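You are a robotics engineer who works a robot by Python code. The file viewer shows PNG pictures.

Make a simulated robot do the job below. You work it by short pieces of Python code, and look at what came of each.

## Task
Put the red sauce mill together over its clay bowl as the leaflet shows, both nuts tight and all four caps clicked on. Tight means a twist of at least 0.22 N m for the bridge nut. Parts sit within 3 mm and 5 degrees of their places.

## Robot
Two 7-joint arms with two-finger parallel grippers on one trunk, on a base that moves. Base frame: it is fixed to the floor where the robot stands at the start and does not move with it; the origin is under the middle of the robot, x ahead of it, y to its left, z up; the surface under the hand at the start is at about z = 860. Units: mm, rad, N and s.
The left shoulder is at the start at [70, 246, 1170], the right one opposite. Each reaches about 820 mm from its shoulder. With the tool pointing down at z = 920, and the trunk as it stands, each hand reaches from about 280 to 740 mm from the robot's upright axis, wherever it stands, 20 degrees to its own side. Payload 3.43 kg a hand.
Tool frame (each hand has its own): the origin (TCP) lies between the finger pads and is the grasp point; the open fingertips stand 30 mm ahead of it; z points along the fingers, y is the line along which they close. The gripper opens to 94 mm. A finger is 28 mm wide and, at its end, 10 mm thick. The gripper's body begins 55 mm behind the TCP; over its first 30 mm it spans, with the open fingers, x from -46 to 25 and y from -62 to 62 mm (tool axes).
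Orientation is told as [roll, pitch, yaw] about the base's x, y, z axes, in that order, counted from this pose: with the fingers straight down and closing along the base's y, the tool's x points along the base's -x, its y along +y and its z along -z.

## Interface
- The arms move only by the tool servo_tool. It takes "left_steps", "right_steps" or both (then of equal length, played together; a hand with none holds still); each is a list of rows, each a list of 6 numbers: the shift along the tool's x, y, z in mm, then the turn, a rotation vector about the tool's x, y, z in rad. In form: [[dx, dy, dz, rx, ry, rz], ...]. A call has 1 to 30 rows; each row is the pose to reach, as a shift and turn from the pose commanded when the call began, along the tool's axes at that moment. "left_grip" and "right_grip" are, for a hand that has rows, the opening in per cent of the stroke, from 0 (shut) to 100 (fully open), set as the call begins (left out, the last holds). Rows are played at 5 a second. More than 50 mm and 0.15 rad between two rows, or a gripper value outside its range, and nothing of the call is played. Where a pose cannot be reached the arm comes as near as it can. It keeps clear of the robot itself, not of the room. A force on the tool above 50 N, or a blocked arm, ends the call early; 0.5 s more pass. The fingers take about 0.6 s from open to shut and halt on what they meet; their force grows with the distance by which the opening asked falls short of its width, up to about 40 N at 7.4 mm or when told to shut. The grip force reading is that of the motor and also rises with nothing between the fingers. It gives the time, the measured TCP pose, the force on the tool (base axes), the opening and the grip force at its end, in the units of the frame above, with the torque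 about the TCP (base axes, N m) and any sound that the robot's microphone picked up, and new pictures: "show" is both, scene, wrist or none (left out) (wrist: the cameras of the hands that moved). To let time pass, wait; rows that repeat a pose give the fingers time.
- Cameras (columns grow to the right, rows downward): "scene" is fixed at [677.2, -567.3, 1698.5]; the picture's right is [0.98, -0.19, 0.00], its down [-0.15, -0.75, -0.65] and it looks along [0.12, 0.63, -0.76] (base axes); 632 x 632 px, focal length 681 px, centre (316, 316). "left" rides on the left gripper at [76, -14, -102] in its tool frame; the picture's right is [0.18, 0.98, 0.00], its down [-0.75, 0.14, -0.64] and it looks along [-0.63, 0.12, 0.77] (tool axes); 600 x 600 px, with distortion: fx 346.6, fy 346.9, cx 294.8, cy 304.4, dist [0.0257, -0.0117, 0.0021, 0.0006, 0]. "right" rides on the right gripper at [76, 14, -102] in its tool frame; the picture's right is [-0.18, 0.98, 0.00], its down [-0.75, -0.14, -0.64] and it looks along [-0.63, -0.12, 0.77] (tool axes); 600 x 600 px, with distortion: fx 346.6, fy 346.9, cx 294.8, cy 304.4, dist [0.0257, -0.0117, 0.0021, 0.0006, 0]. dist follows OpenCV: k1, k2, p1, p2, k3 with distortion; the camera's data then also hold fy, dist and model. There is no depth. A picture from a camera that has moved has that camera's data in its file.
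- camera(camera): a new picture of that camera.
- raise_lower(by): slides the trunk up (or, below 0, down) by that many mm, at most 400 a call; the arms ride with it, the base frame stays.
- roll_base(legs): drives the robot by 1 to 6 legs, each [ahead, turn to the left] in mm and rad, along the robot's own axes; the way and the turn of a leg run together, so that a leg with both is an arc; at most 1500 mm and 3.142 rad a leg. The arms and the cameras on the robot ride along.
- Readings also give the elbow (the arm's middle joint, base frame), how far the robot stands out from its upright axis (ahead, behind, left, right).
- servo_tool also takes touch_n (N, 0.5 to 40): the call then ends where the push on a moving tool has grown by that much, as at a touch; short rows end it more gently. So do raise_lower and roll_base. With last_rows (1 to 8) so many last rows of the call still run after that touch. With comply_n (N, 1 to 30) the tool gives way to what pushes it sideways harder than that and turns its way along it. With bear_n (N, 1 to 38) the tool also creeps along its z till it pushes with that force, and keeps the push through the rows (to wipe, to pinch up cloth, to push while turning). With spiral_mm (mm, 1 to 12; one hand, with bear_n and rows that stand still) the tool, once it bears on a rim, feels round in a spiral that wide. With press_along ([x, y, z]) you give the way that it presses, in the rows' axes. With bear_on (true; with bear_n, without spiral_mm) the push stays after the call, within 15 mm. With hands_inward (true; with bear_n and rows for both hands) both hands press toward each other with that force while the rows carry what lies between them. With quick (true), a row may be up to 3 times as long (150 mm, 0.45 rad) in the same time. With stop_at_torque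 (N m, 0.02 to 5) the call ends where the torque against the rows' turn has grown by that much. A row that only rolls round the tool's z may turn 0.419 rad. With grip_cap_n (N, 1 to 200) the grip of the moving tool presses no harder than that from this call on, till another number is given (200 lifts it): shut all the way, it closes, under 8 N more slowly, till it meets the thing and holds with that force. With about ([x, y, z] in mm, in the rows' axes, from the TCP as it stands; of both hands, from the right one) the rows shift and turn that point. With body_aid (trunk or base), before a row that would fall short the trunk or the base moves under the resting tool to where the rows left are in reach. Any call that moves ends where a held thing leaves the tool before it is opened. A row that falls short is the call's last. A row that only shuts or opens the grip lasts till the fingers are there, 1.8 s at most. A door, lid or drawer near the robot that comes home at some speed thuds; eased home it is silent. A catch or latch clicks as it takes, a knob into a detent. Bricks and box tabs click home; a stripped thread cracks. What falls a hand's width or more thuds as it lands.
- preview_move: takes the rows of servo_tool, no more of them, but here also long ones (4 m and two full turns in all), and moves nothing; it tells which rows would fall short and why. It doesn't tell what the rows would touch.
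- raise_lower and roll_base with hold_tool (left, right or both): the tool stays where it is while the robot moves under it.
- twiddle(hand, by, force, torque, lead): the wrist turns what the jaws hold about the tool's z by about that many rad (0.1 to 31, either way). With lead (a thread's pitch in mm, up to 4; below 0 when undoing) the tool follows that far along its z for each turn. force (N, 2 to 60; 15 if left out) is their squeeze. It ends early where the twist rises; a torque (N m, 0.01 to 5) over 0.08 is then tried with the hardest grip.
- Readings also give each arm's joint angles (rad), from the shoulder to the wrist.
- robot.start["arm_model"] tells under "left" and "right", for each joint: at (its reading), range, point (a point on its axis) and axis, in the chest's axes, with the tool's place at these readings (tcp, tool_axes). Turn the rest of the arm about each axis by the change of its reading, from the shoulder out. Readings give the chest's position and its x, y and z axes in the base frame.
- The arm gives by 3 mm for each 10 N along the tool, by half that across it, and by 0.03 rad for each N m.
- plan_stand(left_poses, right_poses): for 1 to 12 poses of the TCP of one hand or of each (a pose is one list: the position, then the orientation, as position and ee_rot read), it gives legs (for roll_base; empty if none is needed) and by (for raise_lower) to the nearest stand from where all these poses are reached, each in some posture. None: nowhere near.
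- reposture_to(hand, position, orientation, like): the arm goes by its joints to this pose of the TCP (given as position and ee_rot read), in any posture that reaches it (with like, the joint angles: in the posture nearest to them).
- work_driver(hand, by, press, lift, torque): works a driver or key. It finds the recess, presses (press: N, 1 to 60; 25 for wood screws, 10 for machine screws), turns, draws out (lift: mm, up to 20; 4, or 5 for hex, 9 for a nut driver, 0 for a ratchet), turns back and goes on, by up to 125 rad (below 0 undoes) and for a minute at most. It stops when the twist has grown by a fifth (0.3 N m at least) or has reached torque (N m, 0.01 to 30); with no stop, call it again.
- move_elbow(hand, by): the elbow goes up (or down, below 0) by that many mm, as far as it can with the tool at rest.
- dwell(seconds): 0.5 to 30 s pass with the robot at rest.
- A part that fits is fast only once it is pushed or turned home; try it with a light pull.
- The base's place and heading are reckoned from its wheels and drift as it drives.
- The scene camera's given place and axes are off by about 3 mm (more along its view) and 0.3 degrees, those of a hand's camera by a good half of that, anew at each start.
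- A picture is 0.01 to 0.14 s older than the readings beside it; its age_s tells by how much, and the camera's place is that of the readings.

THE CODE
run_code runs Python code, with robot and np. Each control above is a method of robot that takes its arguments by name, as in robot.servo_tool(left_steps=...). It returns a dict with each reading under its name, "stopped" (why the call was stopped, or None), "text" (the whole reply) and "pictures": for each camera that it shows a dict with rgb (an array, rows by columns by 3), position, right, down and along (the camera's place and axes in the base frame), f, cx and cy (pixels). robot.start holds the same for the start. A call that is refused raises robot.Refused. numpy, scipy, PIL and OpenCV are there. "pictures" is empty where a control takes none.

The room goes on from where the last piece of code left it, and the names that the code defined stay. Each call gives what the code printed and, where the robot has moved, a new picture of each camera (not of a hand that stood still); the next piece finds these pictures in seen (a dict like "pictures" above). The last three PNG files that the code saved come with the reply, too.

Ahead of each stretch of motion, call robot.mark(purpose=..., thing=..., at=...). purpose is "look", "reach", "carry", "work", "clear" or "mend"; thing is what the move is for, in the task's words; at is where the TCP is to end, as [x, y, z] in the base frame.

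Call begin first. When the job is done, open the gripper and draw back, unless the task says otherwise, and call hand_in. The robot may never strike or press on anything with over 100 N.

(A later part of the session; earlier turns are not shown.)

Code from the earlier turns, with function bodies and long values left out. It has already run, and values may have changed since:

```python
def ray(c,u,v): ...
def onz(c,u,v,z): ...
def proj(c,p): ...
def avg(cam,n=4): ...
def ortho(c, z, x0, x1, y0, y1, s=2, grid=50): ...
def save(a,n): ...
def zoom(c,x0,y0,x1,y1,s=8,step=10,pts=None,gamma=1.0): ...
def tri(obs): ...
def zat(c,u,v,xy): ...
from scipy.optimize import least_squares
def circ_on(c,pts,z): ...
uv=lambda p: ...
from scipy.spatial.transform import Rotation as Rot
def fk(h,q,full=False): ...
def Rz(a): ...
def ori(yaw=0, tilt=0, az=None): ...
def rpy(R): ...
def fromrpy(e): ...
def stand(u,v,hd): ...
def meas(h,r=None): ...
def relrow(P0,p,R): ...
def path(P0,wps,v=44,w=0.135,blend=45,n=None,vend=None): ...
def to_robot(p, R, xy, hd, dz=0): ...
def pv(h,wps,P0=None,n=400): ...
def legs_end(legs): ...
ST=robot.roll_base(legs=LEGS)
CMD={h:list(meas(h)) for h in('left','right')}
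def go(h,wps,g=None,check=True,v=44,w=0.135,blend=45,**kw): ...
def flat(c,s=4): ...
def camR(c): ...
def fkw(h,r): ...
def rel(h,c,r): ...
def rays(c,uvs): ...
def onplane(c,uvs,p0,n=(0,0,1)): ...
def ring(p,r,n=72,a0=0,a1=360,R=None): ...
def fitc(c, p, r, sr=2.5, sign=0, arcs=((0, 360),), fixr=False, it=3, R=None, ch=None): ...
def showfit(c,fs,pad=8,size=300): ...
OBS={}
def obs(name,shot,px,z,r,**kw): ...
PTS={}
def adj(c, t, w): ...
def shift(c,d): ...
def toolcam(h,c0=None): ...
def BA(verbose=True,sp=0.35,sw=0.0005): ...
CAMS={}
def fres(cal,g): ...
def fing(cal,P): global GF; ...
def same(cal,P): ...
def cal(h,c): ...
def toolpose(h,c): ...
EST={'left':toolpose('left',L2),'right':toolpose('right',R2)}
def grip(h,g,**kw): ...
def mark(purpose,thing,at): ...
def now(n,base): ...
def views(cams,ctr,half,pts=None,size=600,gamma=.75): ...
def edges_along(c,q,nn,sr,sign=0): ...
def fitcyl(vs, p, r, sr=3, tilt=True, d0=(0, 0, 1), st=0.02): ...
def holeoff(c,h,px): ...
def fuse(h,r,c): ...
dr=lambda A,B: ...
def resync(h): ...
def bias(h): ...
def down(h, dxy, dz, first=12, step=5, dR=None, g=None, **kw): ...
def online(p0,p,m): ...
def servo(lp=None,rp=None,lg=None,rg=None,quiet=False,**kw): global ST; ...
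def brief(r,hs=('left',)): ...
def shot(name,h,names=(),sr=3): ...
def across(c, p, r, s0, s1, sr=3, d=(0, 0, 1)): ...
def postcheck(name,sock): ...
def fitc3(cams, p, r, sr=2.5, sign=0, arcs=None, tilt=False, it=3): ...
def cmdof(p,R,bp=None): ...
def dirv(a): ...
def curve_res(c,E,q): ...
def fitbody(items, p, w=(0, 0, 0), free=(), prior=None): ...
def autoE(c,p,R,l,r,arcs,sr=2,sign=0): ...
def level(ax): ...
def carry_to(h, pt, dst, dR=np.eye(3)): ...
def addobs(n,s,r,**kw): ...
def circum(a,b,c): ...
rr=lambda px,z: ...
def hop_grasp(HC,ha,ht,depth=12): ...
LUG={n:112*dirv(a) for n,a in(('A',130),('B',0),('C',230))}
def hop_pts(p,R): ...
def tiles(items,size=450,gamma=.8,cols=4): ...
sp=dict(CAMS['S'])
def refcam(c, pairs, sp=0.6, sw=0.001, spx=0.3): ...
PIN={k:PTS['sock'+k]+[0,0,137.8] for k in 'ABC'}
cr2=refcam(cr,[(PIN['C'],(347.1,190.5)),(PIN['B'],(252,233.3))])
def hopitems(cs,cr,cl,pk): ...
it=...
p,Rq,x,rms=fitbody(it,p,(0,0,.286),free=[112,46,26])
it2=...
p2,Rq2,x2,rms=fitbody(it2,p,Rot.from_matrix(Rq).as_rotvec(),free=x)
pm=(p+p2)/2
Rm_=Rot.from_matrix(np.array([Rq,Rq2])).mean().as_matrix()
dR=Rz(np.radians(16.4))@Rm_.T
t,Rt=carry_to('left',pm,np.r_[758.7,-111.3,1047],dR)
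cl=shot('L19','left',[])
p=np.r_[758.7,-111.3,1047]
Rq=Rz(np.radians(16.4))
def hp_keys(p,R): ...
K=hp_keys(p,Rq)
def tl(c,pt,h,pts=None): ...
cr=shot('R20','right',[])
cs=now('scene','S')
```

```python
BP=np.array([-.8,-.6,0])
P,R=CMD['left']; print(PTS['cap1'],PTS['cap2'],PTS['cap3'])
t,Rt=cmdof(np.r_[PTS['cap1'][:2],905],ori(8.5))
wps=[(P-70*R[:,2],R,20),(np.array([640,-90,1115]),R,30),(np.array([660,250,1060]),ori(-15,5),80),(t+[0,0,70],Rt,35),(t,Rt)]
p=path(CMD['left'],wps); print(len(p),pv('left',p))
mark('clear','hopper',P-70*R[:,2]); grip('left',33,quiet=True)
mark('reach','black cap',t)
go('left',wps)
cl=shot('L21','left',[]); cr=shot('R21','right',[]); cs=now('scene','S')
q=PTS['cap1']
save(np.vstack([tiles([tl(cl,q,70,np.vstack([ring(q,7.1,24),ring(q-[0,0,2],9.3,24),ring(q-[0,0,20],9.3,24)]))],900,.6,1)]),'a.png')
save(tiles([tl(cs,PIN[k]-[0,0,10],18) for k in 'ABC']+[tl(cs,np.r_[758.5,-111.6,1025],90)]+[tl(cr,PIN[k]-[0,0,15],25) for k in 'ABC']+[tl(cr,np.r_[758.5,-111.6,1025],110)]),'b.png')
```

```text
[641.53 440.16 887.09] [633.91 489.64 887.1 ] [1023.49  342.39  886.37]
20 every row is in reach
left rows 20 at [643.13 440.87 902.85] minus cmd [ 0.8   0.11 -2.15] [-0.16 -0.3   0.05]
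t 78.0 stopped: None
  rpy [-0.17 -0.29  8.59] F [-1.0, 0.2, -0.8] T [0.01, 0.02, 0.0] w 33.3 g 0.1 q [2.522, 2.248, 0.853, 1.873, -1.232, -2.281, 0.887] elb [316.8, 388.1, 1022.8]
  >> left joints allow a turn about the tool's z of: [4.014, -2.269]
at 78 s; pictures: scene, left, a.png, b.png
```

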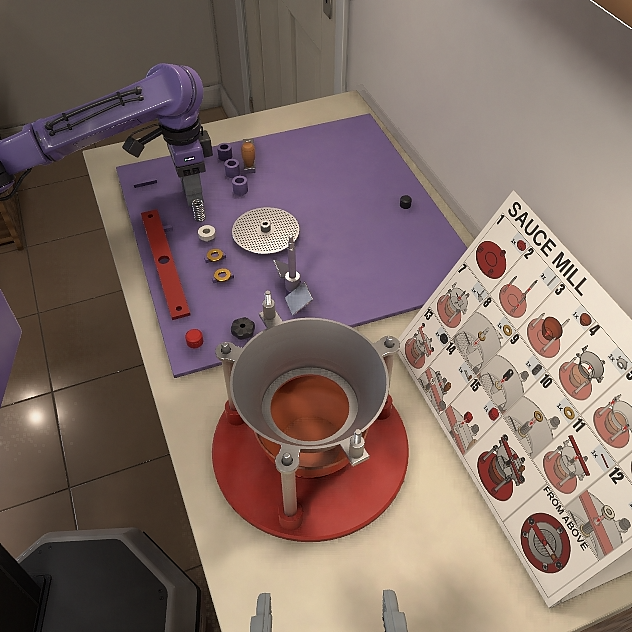

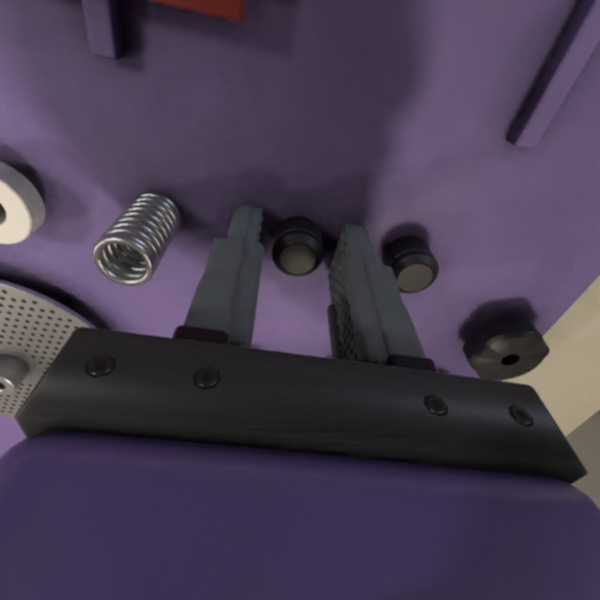

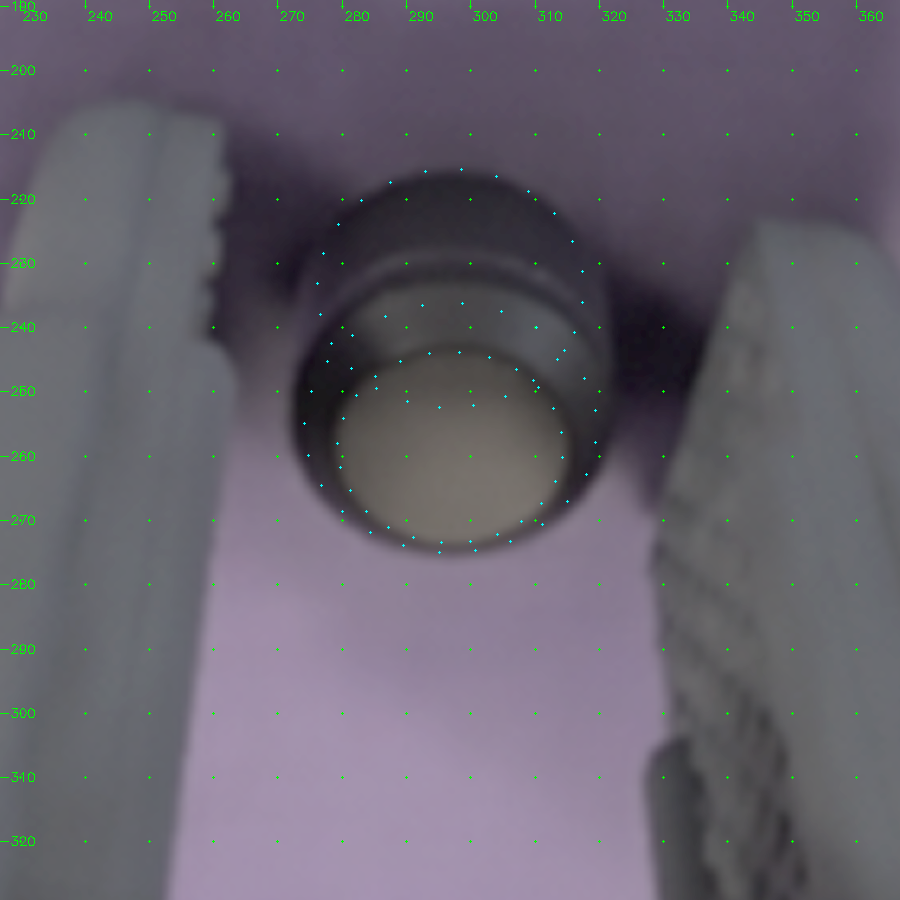

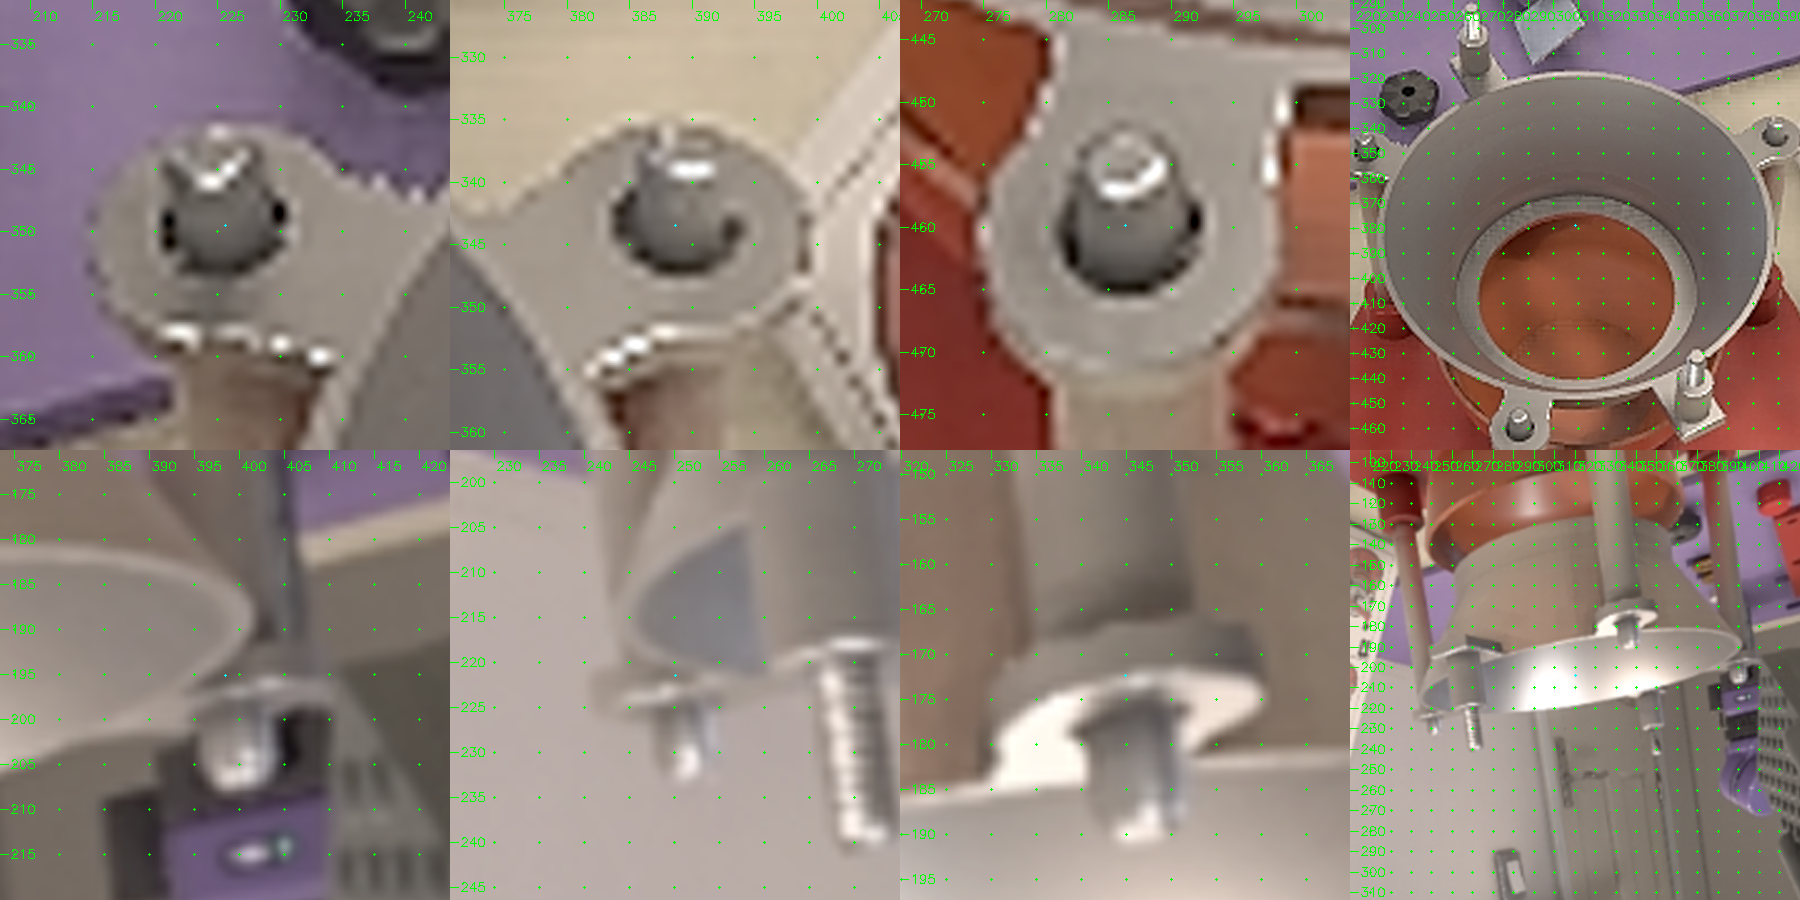

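```python
FITS=[]
for n in('cap1','cap2'): addobs(n,'L21',7.2,sign=-1,sr=3)
addobs('nut2','L21',4,sign=1,sr=3)
grip('left',0)
def intool(h,p): P,R=EST[h]; return R.T@(np.array(p)-P)
def inworld(h,l): P,R=EST[h]; return P+R@np.array(l,float)
c=shot('L22','left',[]); f=fitc(c,PTS['cap1'],7.2,sign=-1,sr=3); print(f['p'],f['r'],f['rms']); GC=intool('left',f['p']); print('cap top in tool',GC)
P,R=CMD['left']; Rc=ori(-10)
t,Rt=cmdof(PIN['C']+[0,0,22+19]-Rc@GC,Rc,np.array([-1.5,-.6,-.5]))
mark('carry','black cap',t)
go('left',[(P+[0,0,90],R,45),(np.array([665,100,1125]),ori(0),90),(t+[-5,25,32],Rt,25),(t,Rt)])
def capcheck(name,pin,rtop=7.2,rc=10,hc=19):
    cl=shot('L'+name,'left',[]); cr=shot('R'+name,'right',[]); cs=now('scene','S')
    top=inworld('left',GC); print('cap top',top,'minus pin',top-pin)
    pts=np.vstack([ring(top,rtop,24),ring(top-[0,0,hc],rc,24),ring(pin,2.6,12),ring(pin-[0,0,11.5],5,16)])
    save(views([cl,cr,cs],pin+[0,0,15],38,pts,620,.6),'a.png'); return cl,cr,cs,top
cl,cr,cs,top=capcheck('23',PIN['C'])
```

```text
cap1 L21 [0.06 0.08 0.  ] r 7.07 rms 0.25
cap2 L21 [-0.18  0.2   0.  ] r 7.08 rms 0.26
nut2 L21 [-0.42  0.18  0.  ] r 4.05 rms 0.09
left rows 1 at [643.28 440.91 902.64] minus cmd [ 0.95  0.15 -2.36] [-0.16 -0.3   0.05]
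t 78.5 stopped: None
  rpy [-0.17 -0.29  8.59] F [-0.4, 0.2, -0.5] T [-0.01, 0.0, -0.02] w 19.8 g 39.4 q [2.524, 2.25, 0.852, 1.873, -1.234, -2.279, 0.887] elb [316.8, 388.1, 1022.8]
  >> left joints allow a turn about the tool's z of: [4.014, -2.269]
[641.62 440.4  887.09] 6.988119473875332 0.32669711781525834
cap top in tool [ 1.79 -0.21 15.54]
left rows 20 at [ 714.87 -213.18 1094.3 ] minus cmd [-2.02  0.56 -0.22] [-0.02 -0.2  -0.19]
t 83.0 stopped: None
  rpy [  0.06  -0.17 -10.2 ] F [0.3, -0.9, -0.4] T [-0.02, 0.02, 0.0] w 19.8 g 39.8 q [1.979, 0.14, 1.424, 1.438, -0.565, -1.869, 1.82] elb [632.5, 112.7, 1281.9]
  >> left joints allow a turn about the tool's z of: [5.411, -1.92]
cap top [ 713.12 -213.08 1078.75] minus pin [-0.46  1.17 41.28]
at 83 s; pictures: scene, left, a.png
```

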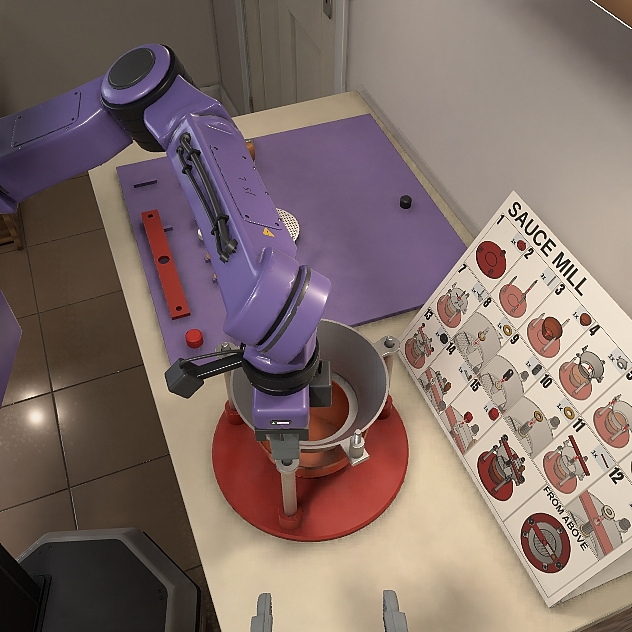

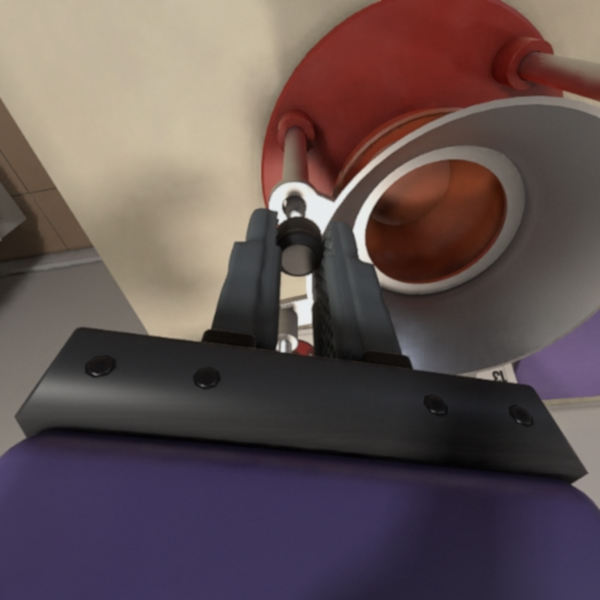

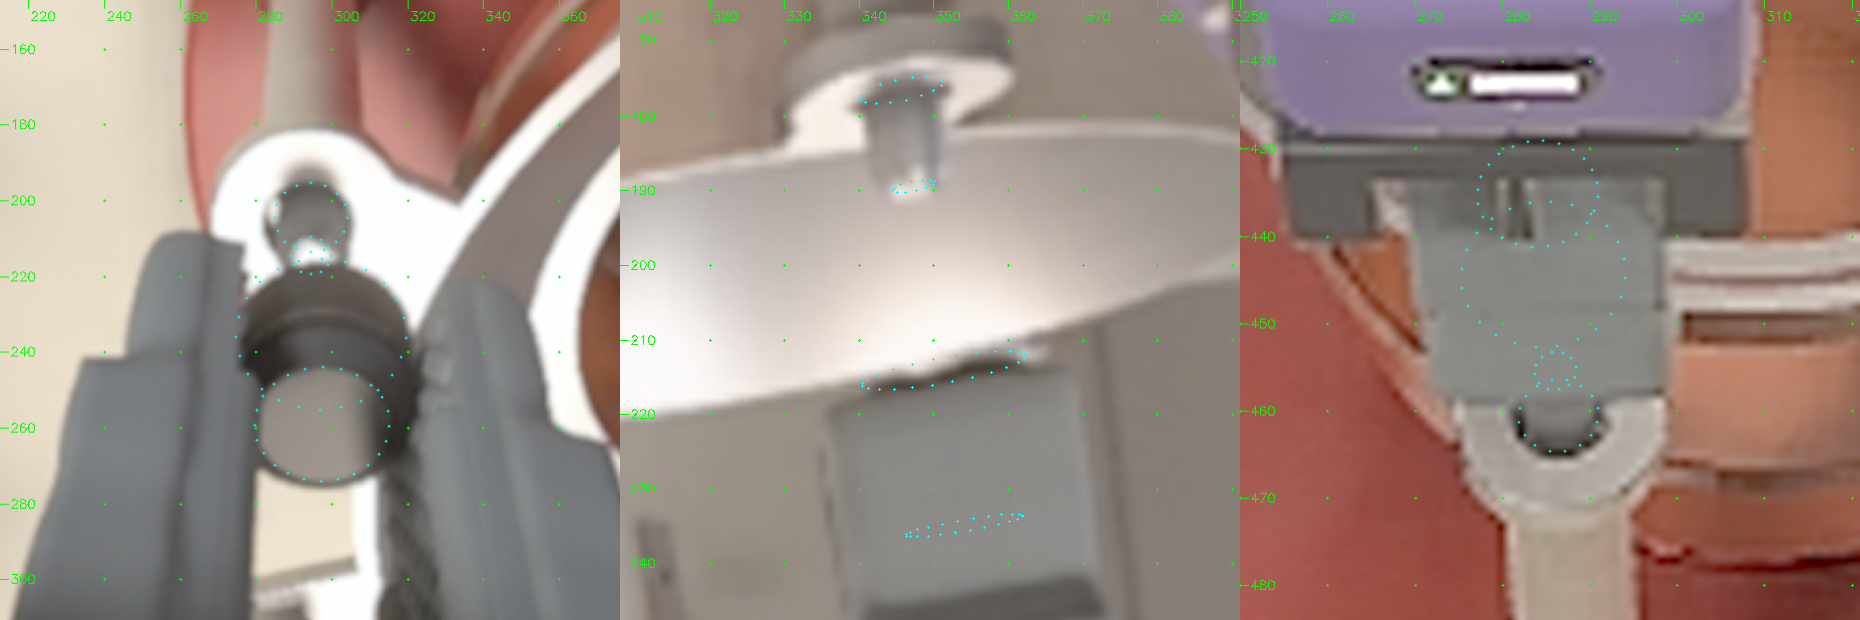

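```python
def press(h,dxy,zs,ax=None,**kw):
    P,R=CMD[h]; d=np.r_[dxy,0.]
    p=[(P+d*(1 if i else .7)-[0,0,z],R) for i,z in enumerate(zs)]
    assert len(p)<=30,len(p)
    return servo(lp=p,**kw) if h=='left' else servo(rp=p,**kw)
def zsched(free,seat,over,s1=3,s2=1.2):
    return [free*.4,free*.8,free]+list(np.arange(free+s1,seat-2,s1))+list(np.arange(seat-1,seat+over,s2))
e=(top-PIN['C'])[:2]+[.1,.1]
mark('work','black cap',EST['left'][0]+[-e[0],-e[1],-35])
press('left',-e,zsched(21,35,11),touch_n=24)
print('cap top',inworld('left',GC))
```

```text
left rows 16 at [ 715.7  -215.82 1061.08] minus cmd [-1.55 -0.81  0.  ] [-0.05 -0.19 -0.17]
t 87.2 stopped: stopped in row 16 (left hand): the force on the tool changed by as much as was asked; the commanded pose now lies on the row's line, as far along as the tool got
  rpy [  0.06  -0.17 -10.2 ] F [-0.7, 0.9, 3.1] T [0.03, 0.01, -0.05] w 19.8 g 40.2 q [1.911, 0.14, 1.412, 1.461, -0.654, -1.819, 1.815] elb [636.5, 110.3, 1263.2]
  >> left joints allow a turn about the tool's z of: [5.411, -1.92] | heard: snap
cap top [ 713.95 -215.72 1045.53]
at 87 s; pictures: scene, left
```

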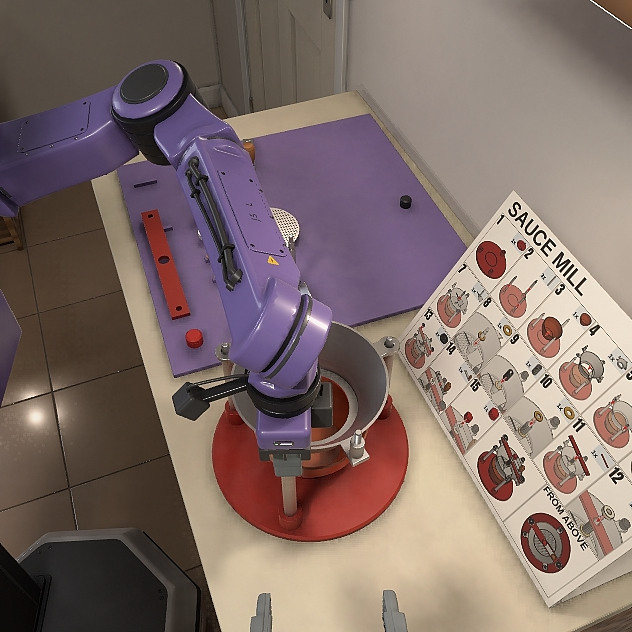

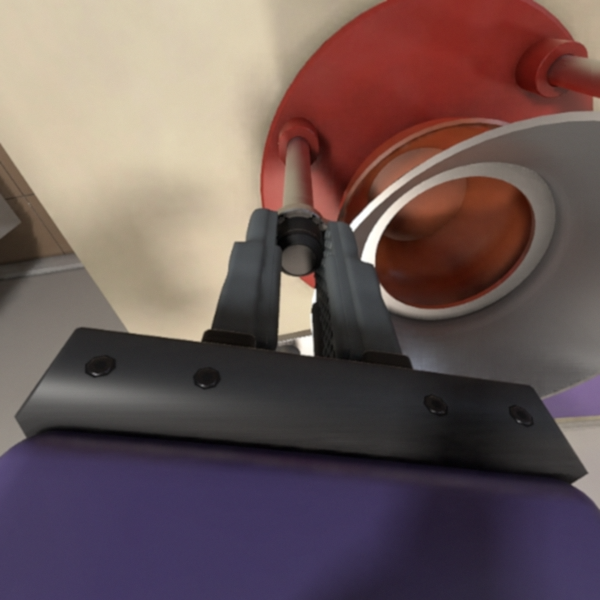

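```python
def pulltest(h,dz=2.5,n=3):
    P,R=CMD[h]; z0=EST[h][0][2]; p=[(P+[0,0,dz],R)]*n
    r=servo(lp=p,quiet=True); print('rose',round(EST[h][0][2]-z0,2),'F',r[h+'_ft_force'],'T',r[h+'_wrist_torque'],r['stopped'],[l for l in r['text'].split('\n') if 'heard' in l or 'mean' in l]); return r
c0=now('right','R23')
mark('work','black cap',EST['left'][0]+[0,0,2])
pulltest('left',2.8)
c1=now('right','R23')
save(tiles([tl(c,PIN['C']-[0,0,12],25) for c in(c0,c1)],600),'a.png')
```

```text
rose 0.89 F [1.0, 0.4, -2.5] T [0.03, 0.02, -0.03] None ['left_mean force: [0.04, -0.13, -2.81]', 'right_mean force: [-0.37, -0.46, 0.55]']
at 88 s; pictures: scene, a.png
```

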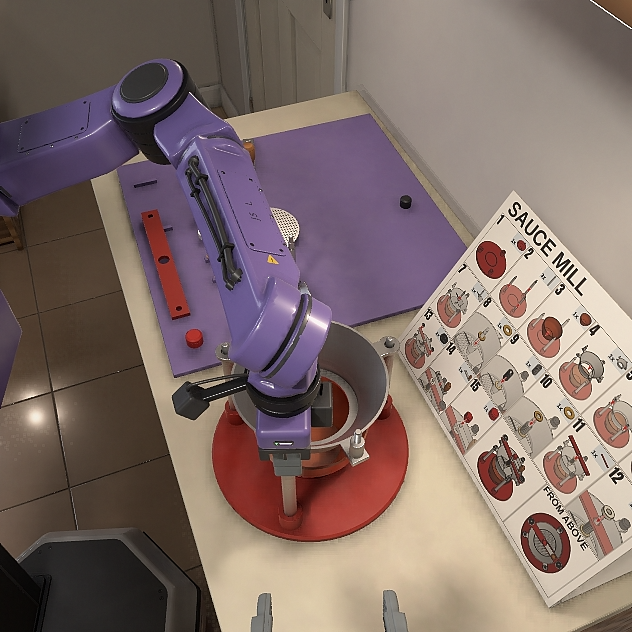

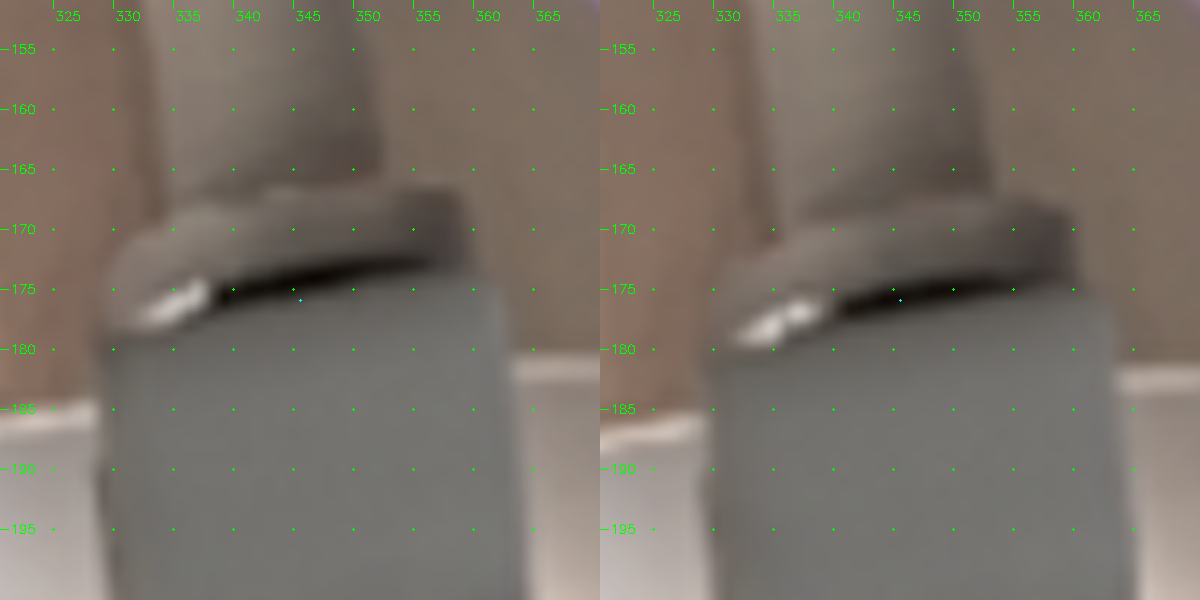

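```python
P,R=CMD['left']; servo(lp=[(P-[0,0,2.8],R)],quiet=True)
mark('clear','black cap',P+[0,0,55]); grip('left',33,quiet=True)
P,R=CMD['left']
t,Rt=cmdof(np.r_[PTS['cap2'][:2],904],ori(8.5),np.array([.5,0,-1.5]))
mark('reach','black cap',t)
go('left',[(P+[0,0,62],R,22),(np.array([665,60,1118]),ori(0),60),(t+[0,0,85],Rt,45),(t,Rt)])
c=shot('L24','left',['nut2','cap2'])
assert abs(intool('left',PTS['cap2'])[1])<2.5
grip('left',0,quiet=True)
c=shot('L25','left',[]); f=fitc(c,PTS['cap2'],7.1,sign=-1,sr=3); print(f['p'],f['r'],f['rms'],ST['left_width']); GC=intool('left',f['p']); print('cap top in tool',GC)
P,R=CMD['left']; Rc=ori(-10)
t,Rt=cmdof(PIN['A']+[0,0,22+19]-Rc@GC,Rc,np.array([-1.5,0,-.5]))
mark('carry','black cap',t)
go('left',[(P+[0,0,90],R,45),(np.array([655,130,1118]),ori(0),70),(t+[-3,20,22],Rt,18),(t,Rt)])
cl,cr,cs,top=capcheck('26',PIN['A'])
```

```text
left rows 22 at [633.63 489.61 902.34] minus cmd [ 0.23 -0.03 -3.16] [-0.03 -0.3  -0.2 ]
t 94.2 stopped: None
  rpy [-0.06 -0.34  8.31] F [-0.3, -0.4, 0.1] T [0.0, 0.01, -0.02] w 33.0 g 0.1 q [2.491, 2.225, 0.918, 1.738, -1.26, -2.229, 0.717] elb [317.4, 393.5, 1035.2]
  >> left joints allow a turn about the tool's z of: [3.84, -2.443]
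nut2 [660.25 560.13 890.15] d [-0.29  0.5 ] r 4.43 rms 0.30 n 43 BAD
cap2 [633.6 490.  887.1] d [-0.31  0.36] r 7.02 rms 0.27 n 69 
[633.82 489.46 887.1 ] 6.861175876378072 0.34835474354795565 20.0
cap top in tool [-0.04 -0.09 15.1 ]
left rows 17 at [ 664.51  -49.11 1092.56] minus cmd [-2.15  0.33 -1.59] [-0.   -0.11 -0.18]
t 98.6 stopped: None
  rpy [  0.06  -0.11 -10.2 ] F [-0.7, 0.1, -0.6] T [-0.01, 0.01, -0.01] w 20.0 g 40.4 q [1.969, 0.744, 1.504, 2.072, -0.574, -1.965, 1.93] elb [603.8, 282.5, 1261.7]
  >> left joints allow a turn about the tool's z of: [5.585, -2.094]
cap top [ 664.56  -49.2  1077.46] minus pin [-0.62  0.33 39.91]
at 99 s; pictures: scene, left, a.png
```

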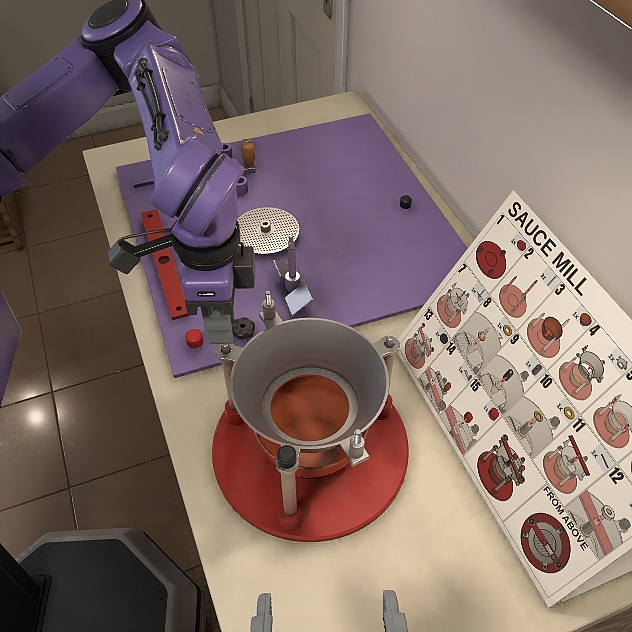

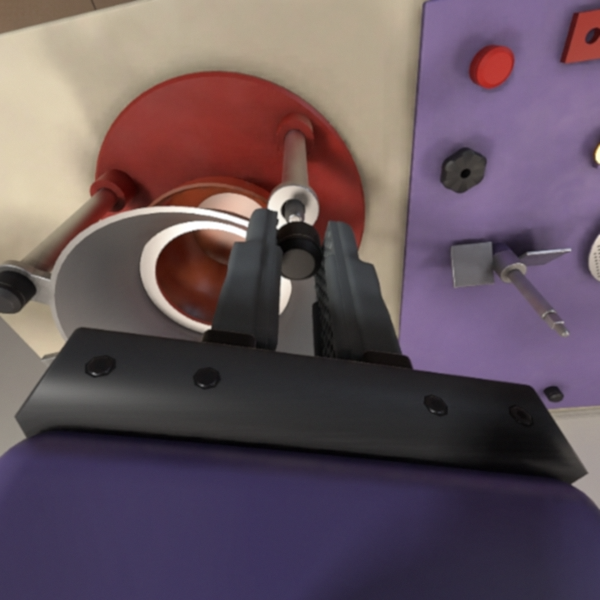

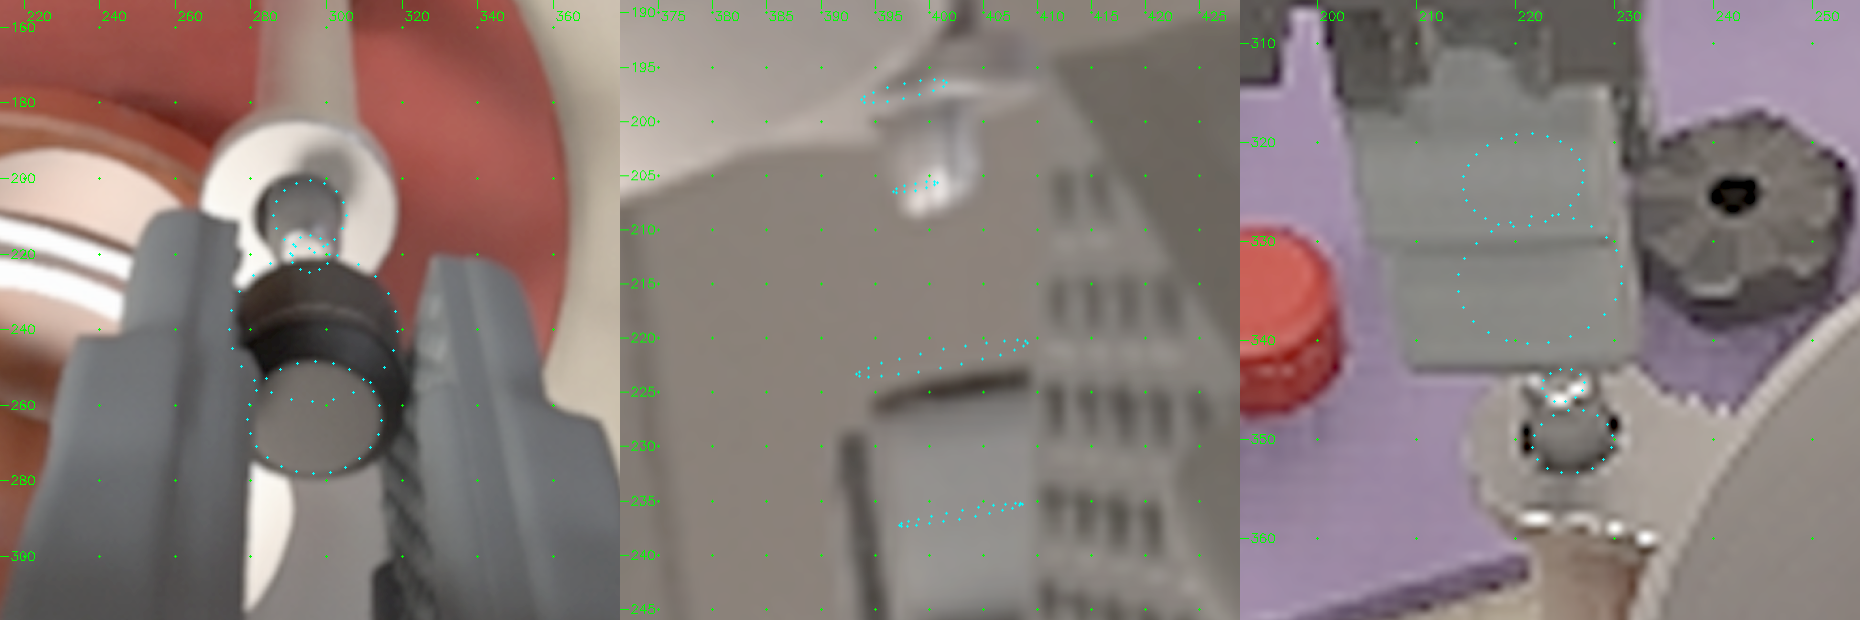

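```python
e=np.array([.3,.5])
mark('work','black cap',EST['left'][0]+[-e[0],-e[1],-32])
r=press('left',-e,zsched(20,32.5,11),touch_n=22)
print('cap top',inworld('left',GC))
if 'snap' in r['text']: pulltest('left',2.8)
```

```text
left rows 16 at [ 664.62  -49.74 1061.35] minus cmd [-1.73  0.2   0.  ] [-0.11 -0.16 -0.21]
t 102.6 stopped: stopped in row 16 (left hand): the force on the tool changed by as much as was asked; the commanded pose now lies on the row's line, as far along as the tool got
  rpy [ -0.06  -0.11 -10.2 ] F [0.0, -0.2, 2.0] T [0.02, -0.01, -0.01] w 20.0 g 39.6 q [1.906, 0.747, 1.48, 2.1, -0.679, -1.904, 1.913] elb [603.0, 279.5, 1242.7]
  >> left joints allow a turn about the tool's z of: [5.585, -2.269] | heard: snap
cap top [ 664.69  -49.86 1046.25]
rose 1.12 F [0.4, 0.1, -2.4] T [0.03, -0.01, 0.0] None ['left_mean force: [0.27, 0.55, -1.85]', 'right_mean force: [-0.27, -0.12, 0.27]']
at 103 s; pictures: scene, left
```

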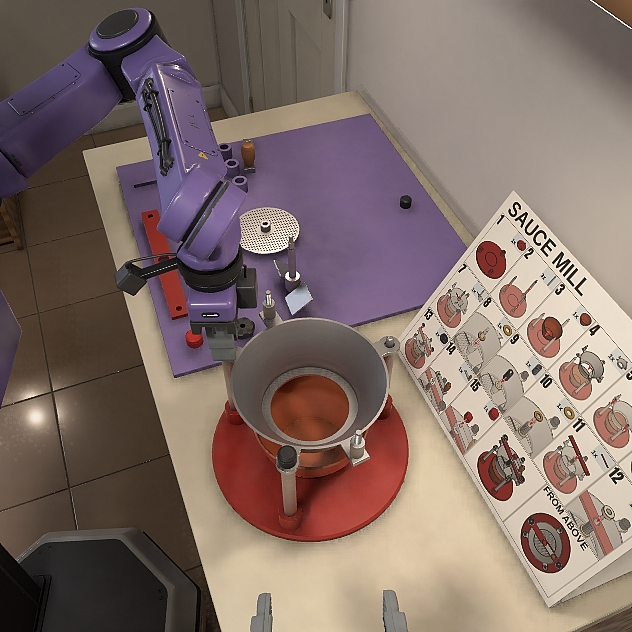

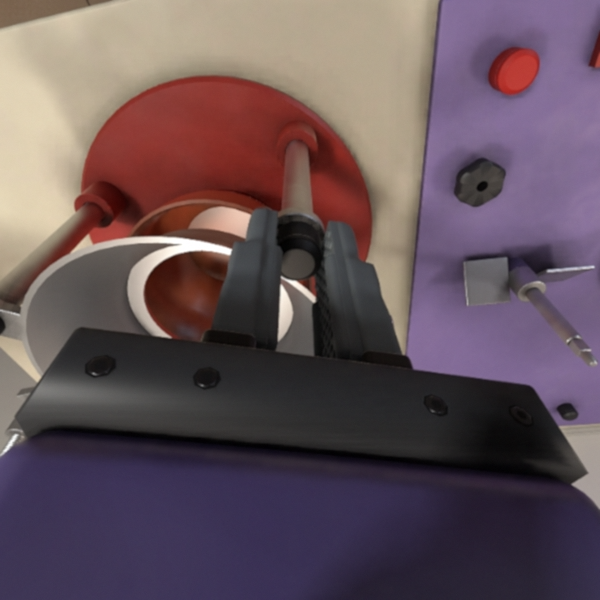

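```python
tl3=28; R3_=ori(17,tl3)
def cap_tcp(top,R):
    # the cap's axis crosses the fingertip's edge at x=+9; the tip's low corner 3 mm over the cap's foot
    e=R@np.array([9,0,30.]); lo=R@np.array([14,0,30.2])
    return np.r_[top[:2]-e[:2],top[2]-17.5+3-lo[2]]
c3=np.r_[PTS['cap3'][:2],887.1]; T3=cap_tcp(c3,R3_); print(T3)
P,R=CMD['left']; P=P-[0,0,2.8]
wps=[(P+[0,0,65],R,22),(np.array([760,150,1110]),ori(5,12),80),(T3+[-12,-4,75],R3_,30),(T3+[0,0,30],R3_)]
RB=ori(0,tl3); TB=cap_tcp(PIN['B']+[0,0,8],RB)
print(pv('left',[(x[0],x[1]) for x in wps]+[(T3,R3_),(T3+[-40,-10,100],R3_),(TB+[0,60,60],RB),(TB,RB)]))
servo(lp=[(P,R)],quiet=True)
mark('clear','black cap',P+[0,0,60]); grip('left',33,quiet=True)
mark('reach','black cap',T3)
go('left',wps)
FITS=[]; cl=shot('L27','left',['cap3'],sr=4); cs=now('scene','S')
q=PTS['cap3']
save(views([cl,cs],q,35,np.vstack([ring(c3,7.1,24),ring(c3-[0,0,17.5],10,24)]),700,.6),'a.png')
```

```text
[1017.62  340.59  905.84]
every row is in reach
left rows 17 at [1017.98  341.13  935.81] minus cmd [ 0.35  0.54 -0.02] [-0.09 -0.09  0.04]
t 108.8 stopped: None
  rpy [ -0.11 -28.07  17.13] F [0.7, 0.0, -0.3] T [-0.03, 0.01, 0.01] w 32.7 g 0.0 q [1.484, 0.855, 1.477, 0.782, -1.393, -1.127, 0.744] elb [601.6, 303.3, 1153.0]
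  >> left joints allow a turn about the tool's z of: [3.665, -2.269]
cap3 [1023.45  342.2   886.37] d [-0.05 -0.18] r 7.18 rms 0.99 n 61 BAD
at 109 s; pictures: scene, left, a.png
```

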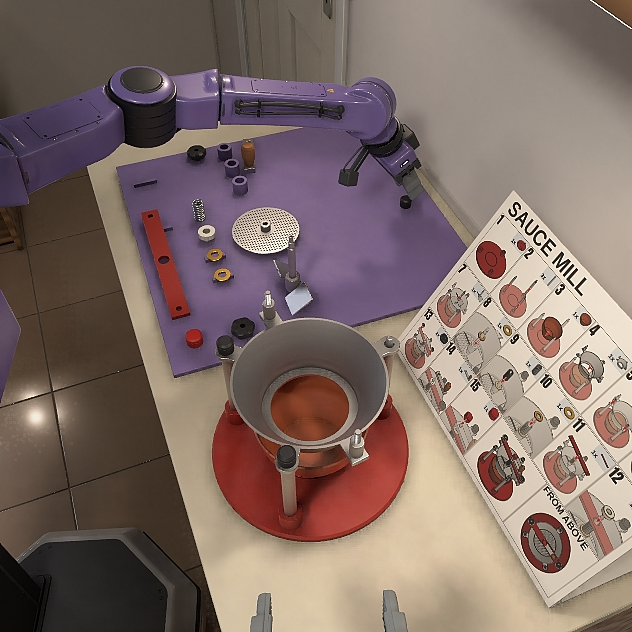

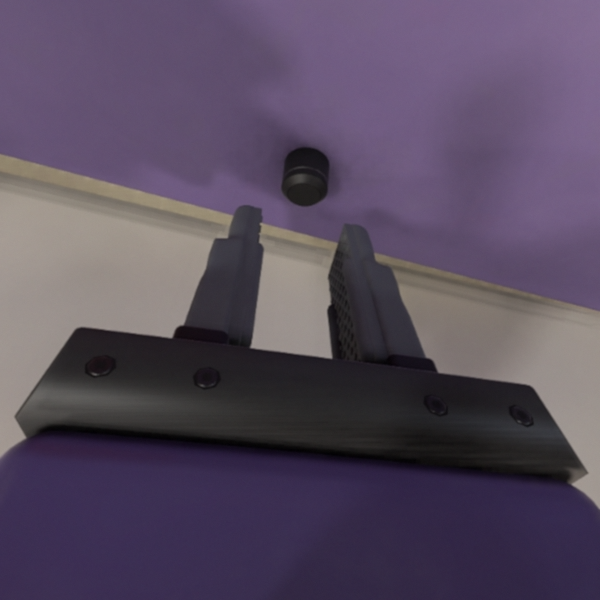

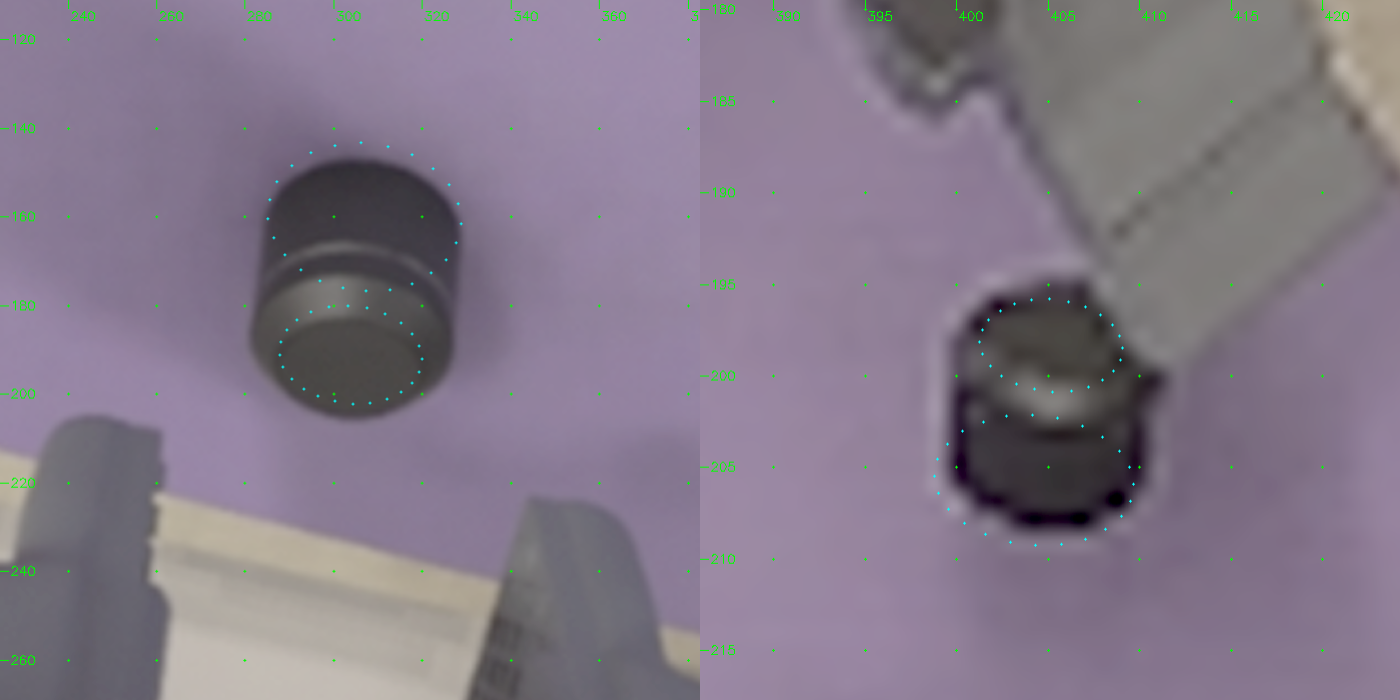

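```python
OBS[('cap3','L27')]=np.array([303.9,194.3]); OBS[('cap3','S')]=np.array([405.4,197.6]); OBS[('cap3','L1')]=np.array([373.8,312.6])
BA(False,sp=.6,sw=.001); print(PTS['cap1'],PTS['cap2'],PTS['cap3'],{s_:tuple(map(float,np.round(proj(CAMS[s_],PTS['cap3'])-OBS[(m,s_)],1))) for m,s_ in OBS if m=='cap3'})
c3=PTS['cap3'].copy(); T3=cap_tcp(c3,R3_); print(T3)
assert 886<c3[2]<890
mark('reach','black cap',T3)
go('left',[(T3-bias('left')[0],CMD['left'][1])],v=18)
c=shot('L28','left',[]); print(intool('left',c3))
grip('left',0)
c2=shot('L29','left',[])
save(np.hstack([views([k],c3,30,np.vstack([ring(c3,7.1,24),ring(c3-[0,0,17.5],10,24)]),700,.55) for k in(c,c2)]),'a.png')
```

```text
cost 38.5 n 73
scene [ 0.98  3.81 -5.45  0.43  0.04  1.35] sd [1.37 1.56 1.39 1.34 1.35 1.34]
left [-1.25 -0.24 -1.65 -4.66  2.94 -2.67] sd [0.22 0.4  0.58 1.41 1.11 0.8 ]
right [-0.28  0.79  0.71 -0.33 -2.48 -0.37] sd [0.24 0.37 0.59 1.24 1.26 1.  ]
drift [-0.31 -0.6  -2.45] sd [0.67 0.85 1.26]
[641.52 440.15 887.42] [633.71 489.7  887.41] [1023.15  342.28  888.27] {'S': (-0.3, 0.5), 'L1': (0.2, 0.9), 'L27': (-0.0, -0.0)}
[1017.28  340.48  907.  ]
left rows 4 at [1016.76  337.86  906.06] minus cmd [-0.16 -2.09 -0.96] [-0.01 -0.08 -0.05]
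t 110.1 stopped: None
  rpy [ -0.06 -28.02  16.96] F [-0.6, -0.6, 1.4] T [0.0, -0.03, 0.0] w 32.7 g 0.1 q [1.443, 0.838, 1.464, 0.763, -1.401, -1.073, 0.733] elb [600.7, 299.3, 1138.9]
  >> left joints allow a turn about the tool's z of: [3.665, -2.269]
[ 1.85  2.38 19.18]
left rows 1 at [1016.91  338.26  906.11] minus cmd [-0.02 -1.69 -0.92] [-0.01 -0.08 -0.05]
t 110.7 stopped: None
  rpy [ -0.06 -28.02  16.96] F [0.5, -0.5, 0.2] T [0.0, -0.06, -0.01] w 19.6 g 39.8 q [1.443, 0.838, 1.464, 0.759, -1.4, -1.073, 0.731] elb [600.7, 299.3, 1138.9]
  >> left joints allow a turn about the tool's z of: [3.665, -2.269]
at 111 s; pictures: scene, left, a.png
```

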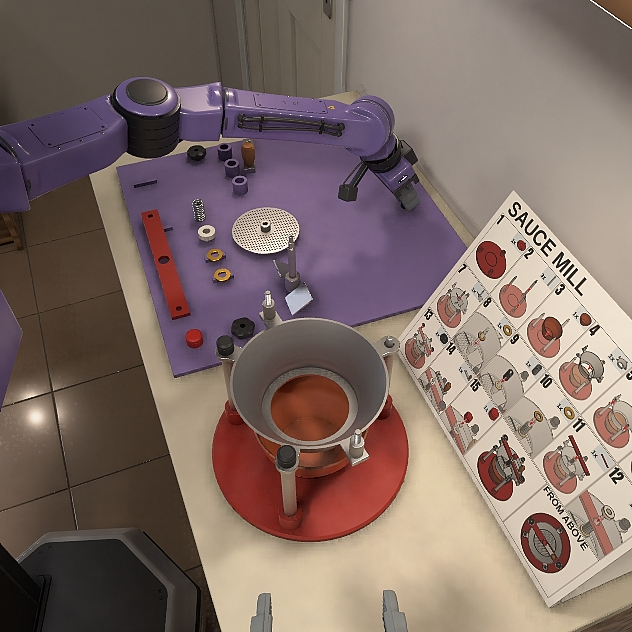

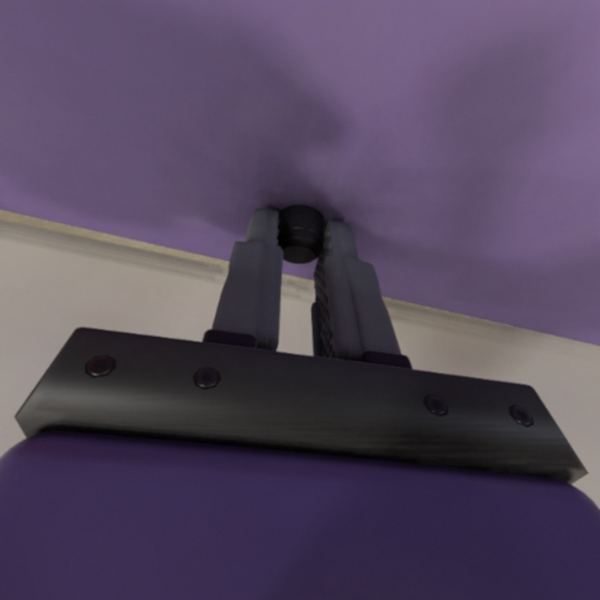

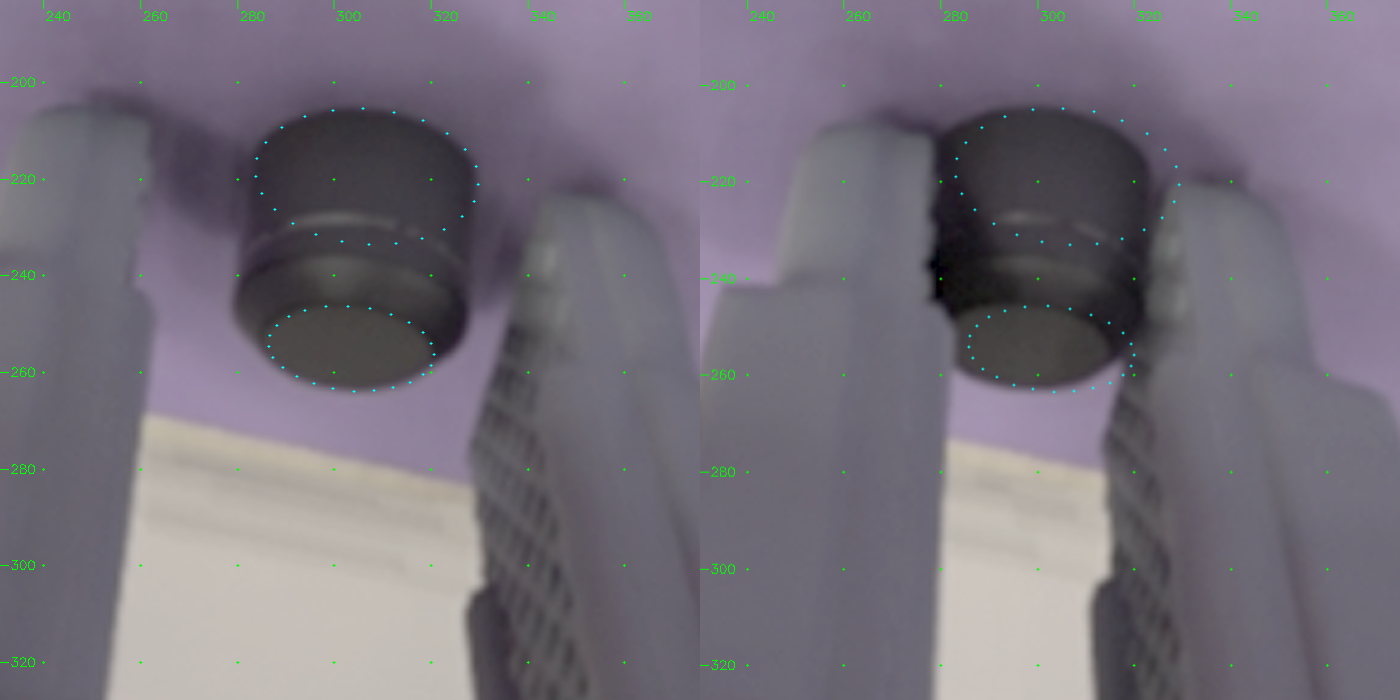

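```python
GC=np.array([1.85,.2,19.2]); P,R=CMD['left']; dR=Rz(np.radians(-17)); Rt=dR@R
t=PIN['B']+[0,0,20+17.5]-(dR@EST['left'][1])@GC-np.array([-1.2,-.3,-.7])
mark('carry','black cap',t)
go('left',[(P+[-15,-5,70],R,35),(np.array([915,190,1110]),Rz(np.radians(-8))@R,80),(t+[0,25,28],Rt,22),(t,Rt)])
cl,cr,cs,top=capcheck('30',PIN['B'],hc=17.5)
```

```text
left rows 15 at [ 857.65  -79.26 1093.13] minus cmd [-2.16  0.58 -0.4 ] [-0.2  -0.18 -0.04]
t 114.2 stopped: None
  rpy [ -0.17 -28.19   0.06] F [0.0, 0.5, -1.1] T [-0.02, 0.0, -0.02] w 19.6 g 40.5 q [1.88, 0.543, 1.45, 1.649, -1.246, -1.716, 1.784] elb [632.0, 227.5, 1245.9]
  >> left joints allow a turn about the tool's z of: [4.887, -1.222]
cap top [ 865.08  -79.13 1075.33] minus pin [-0.93  0.83 37.82]
at 114 s; pictures: scene, left, a.png
```

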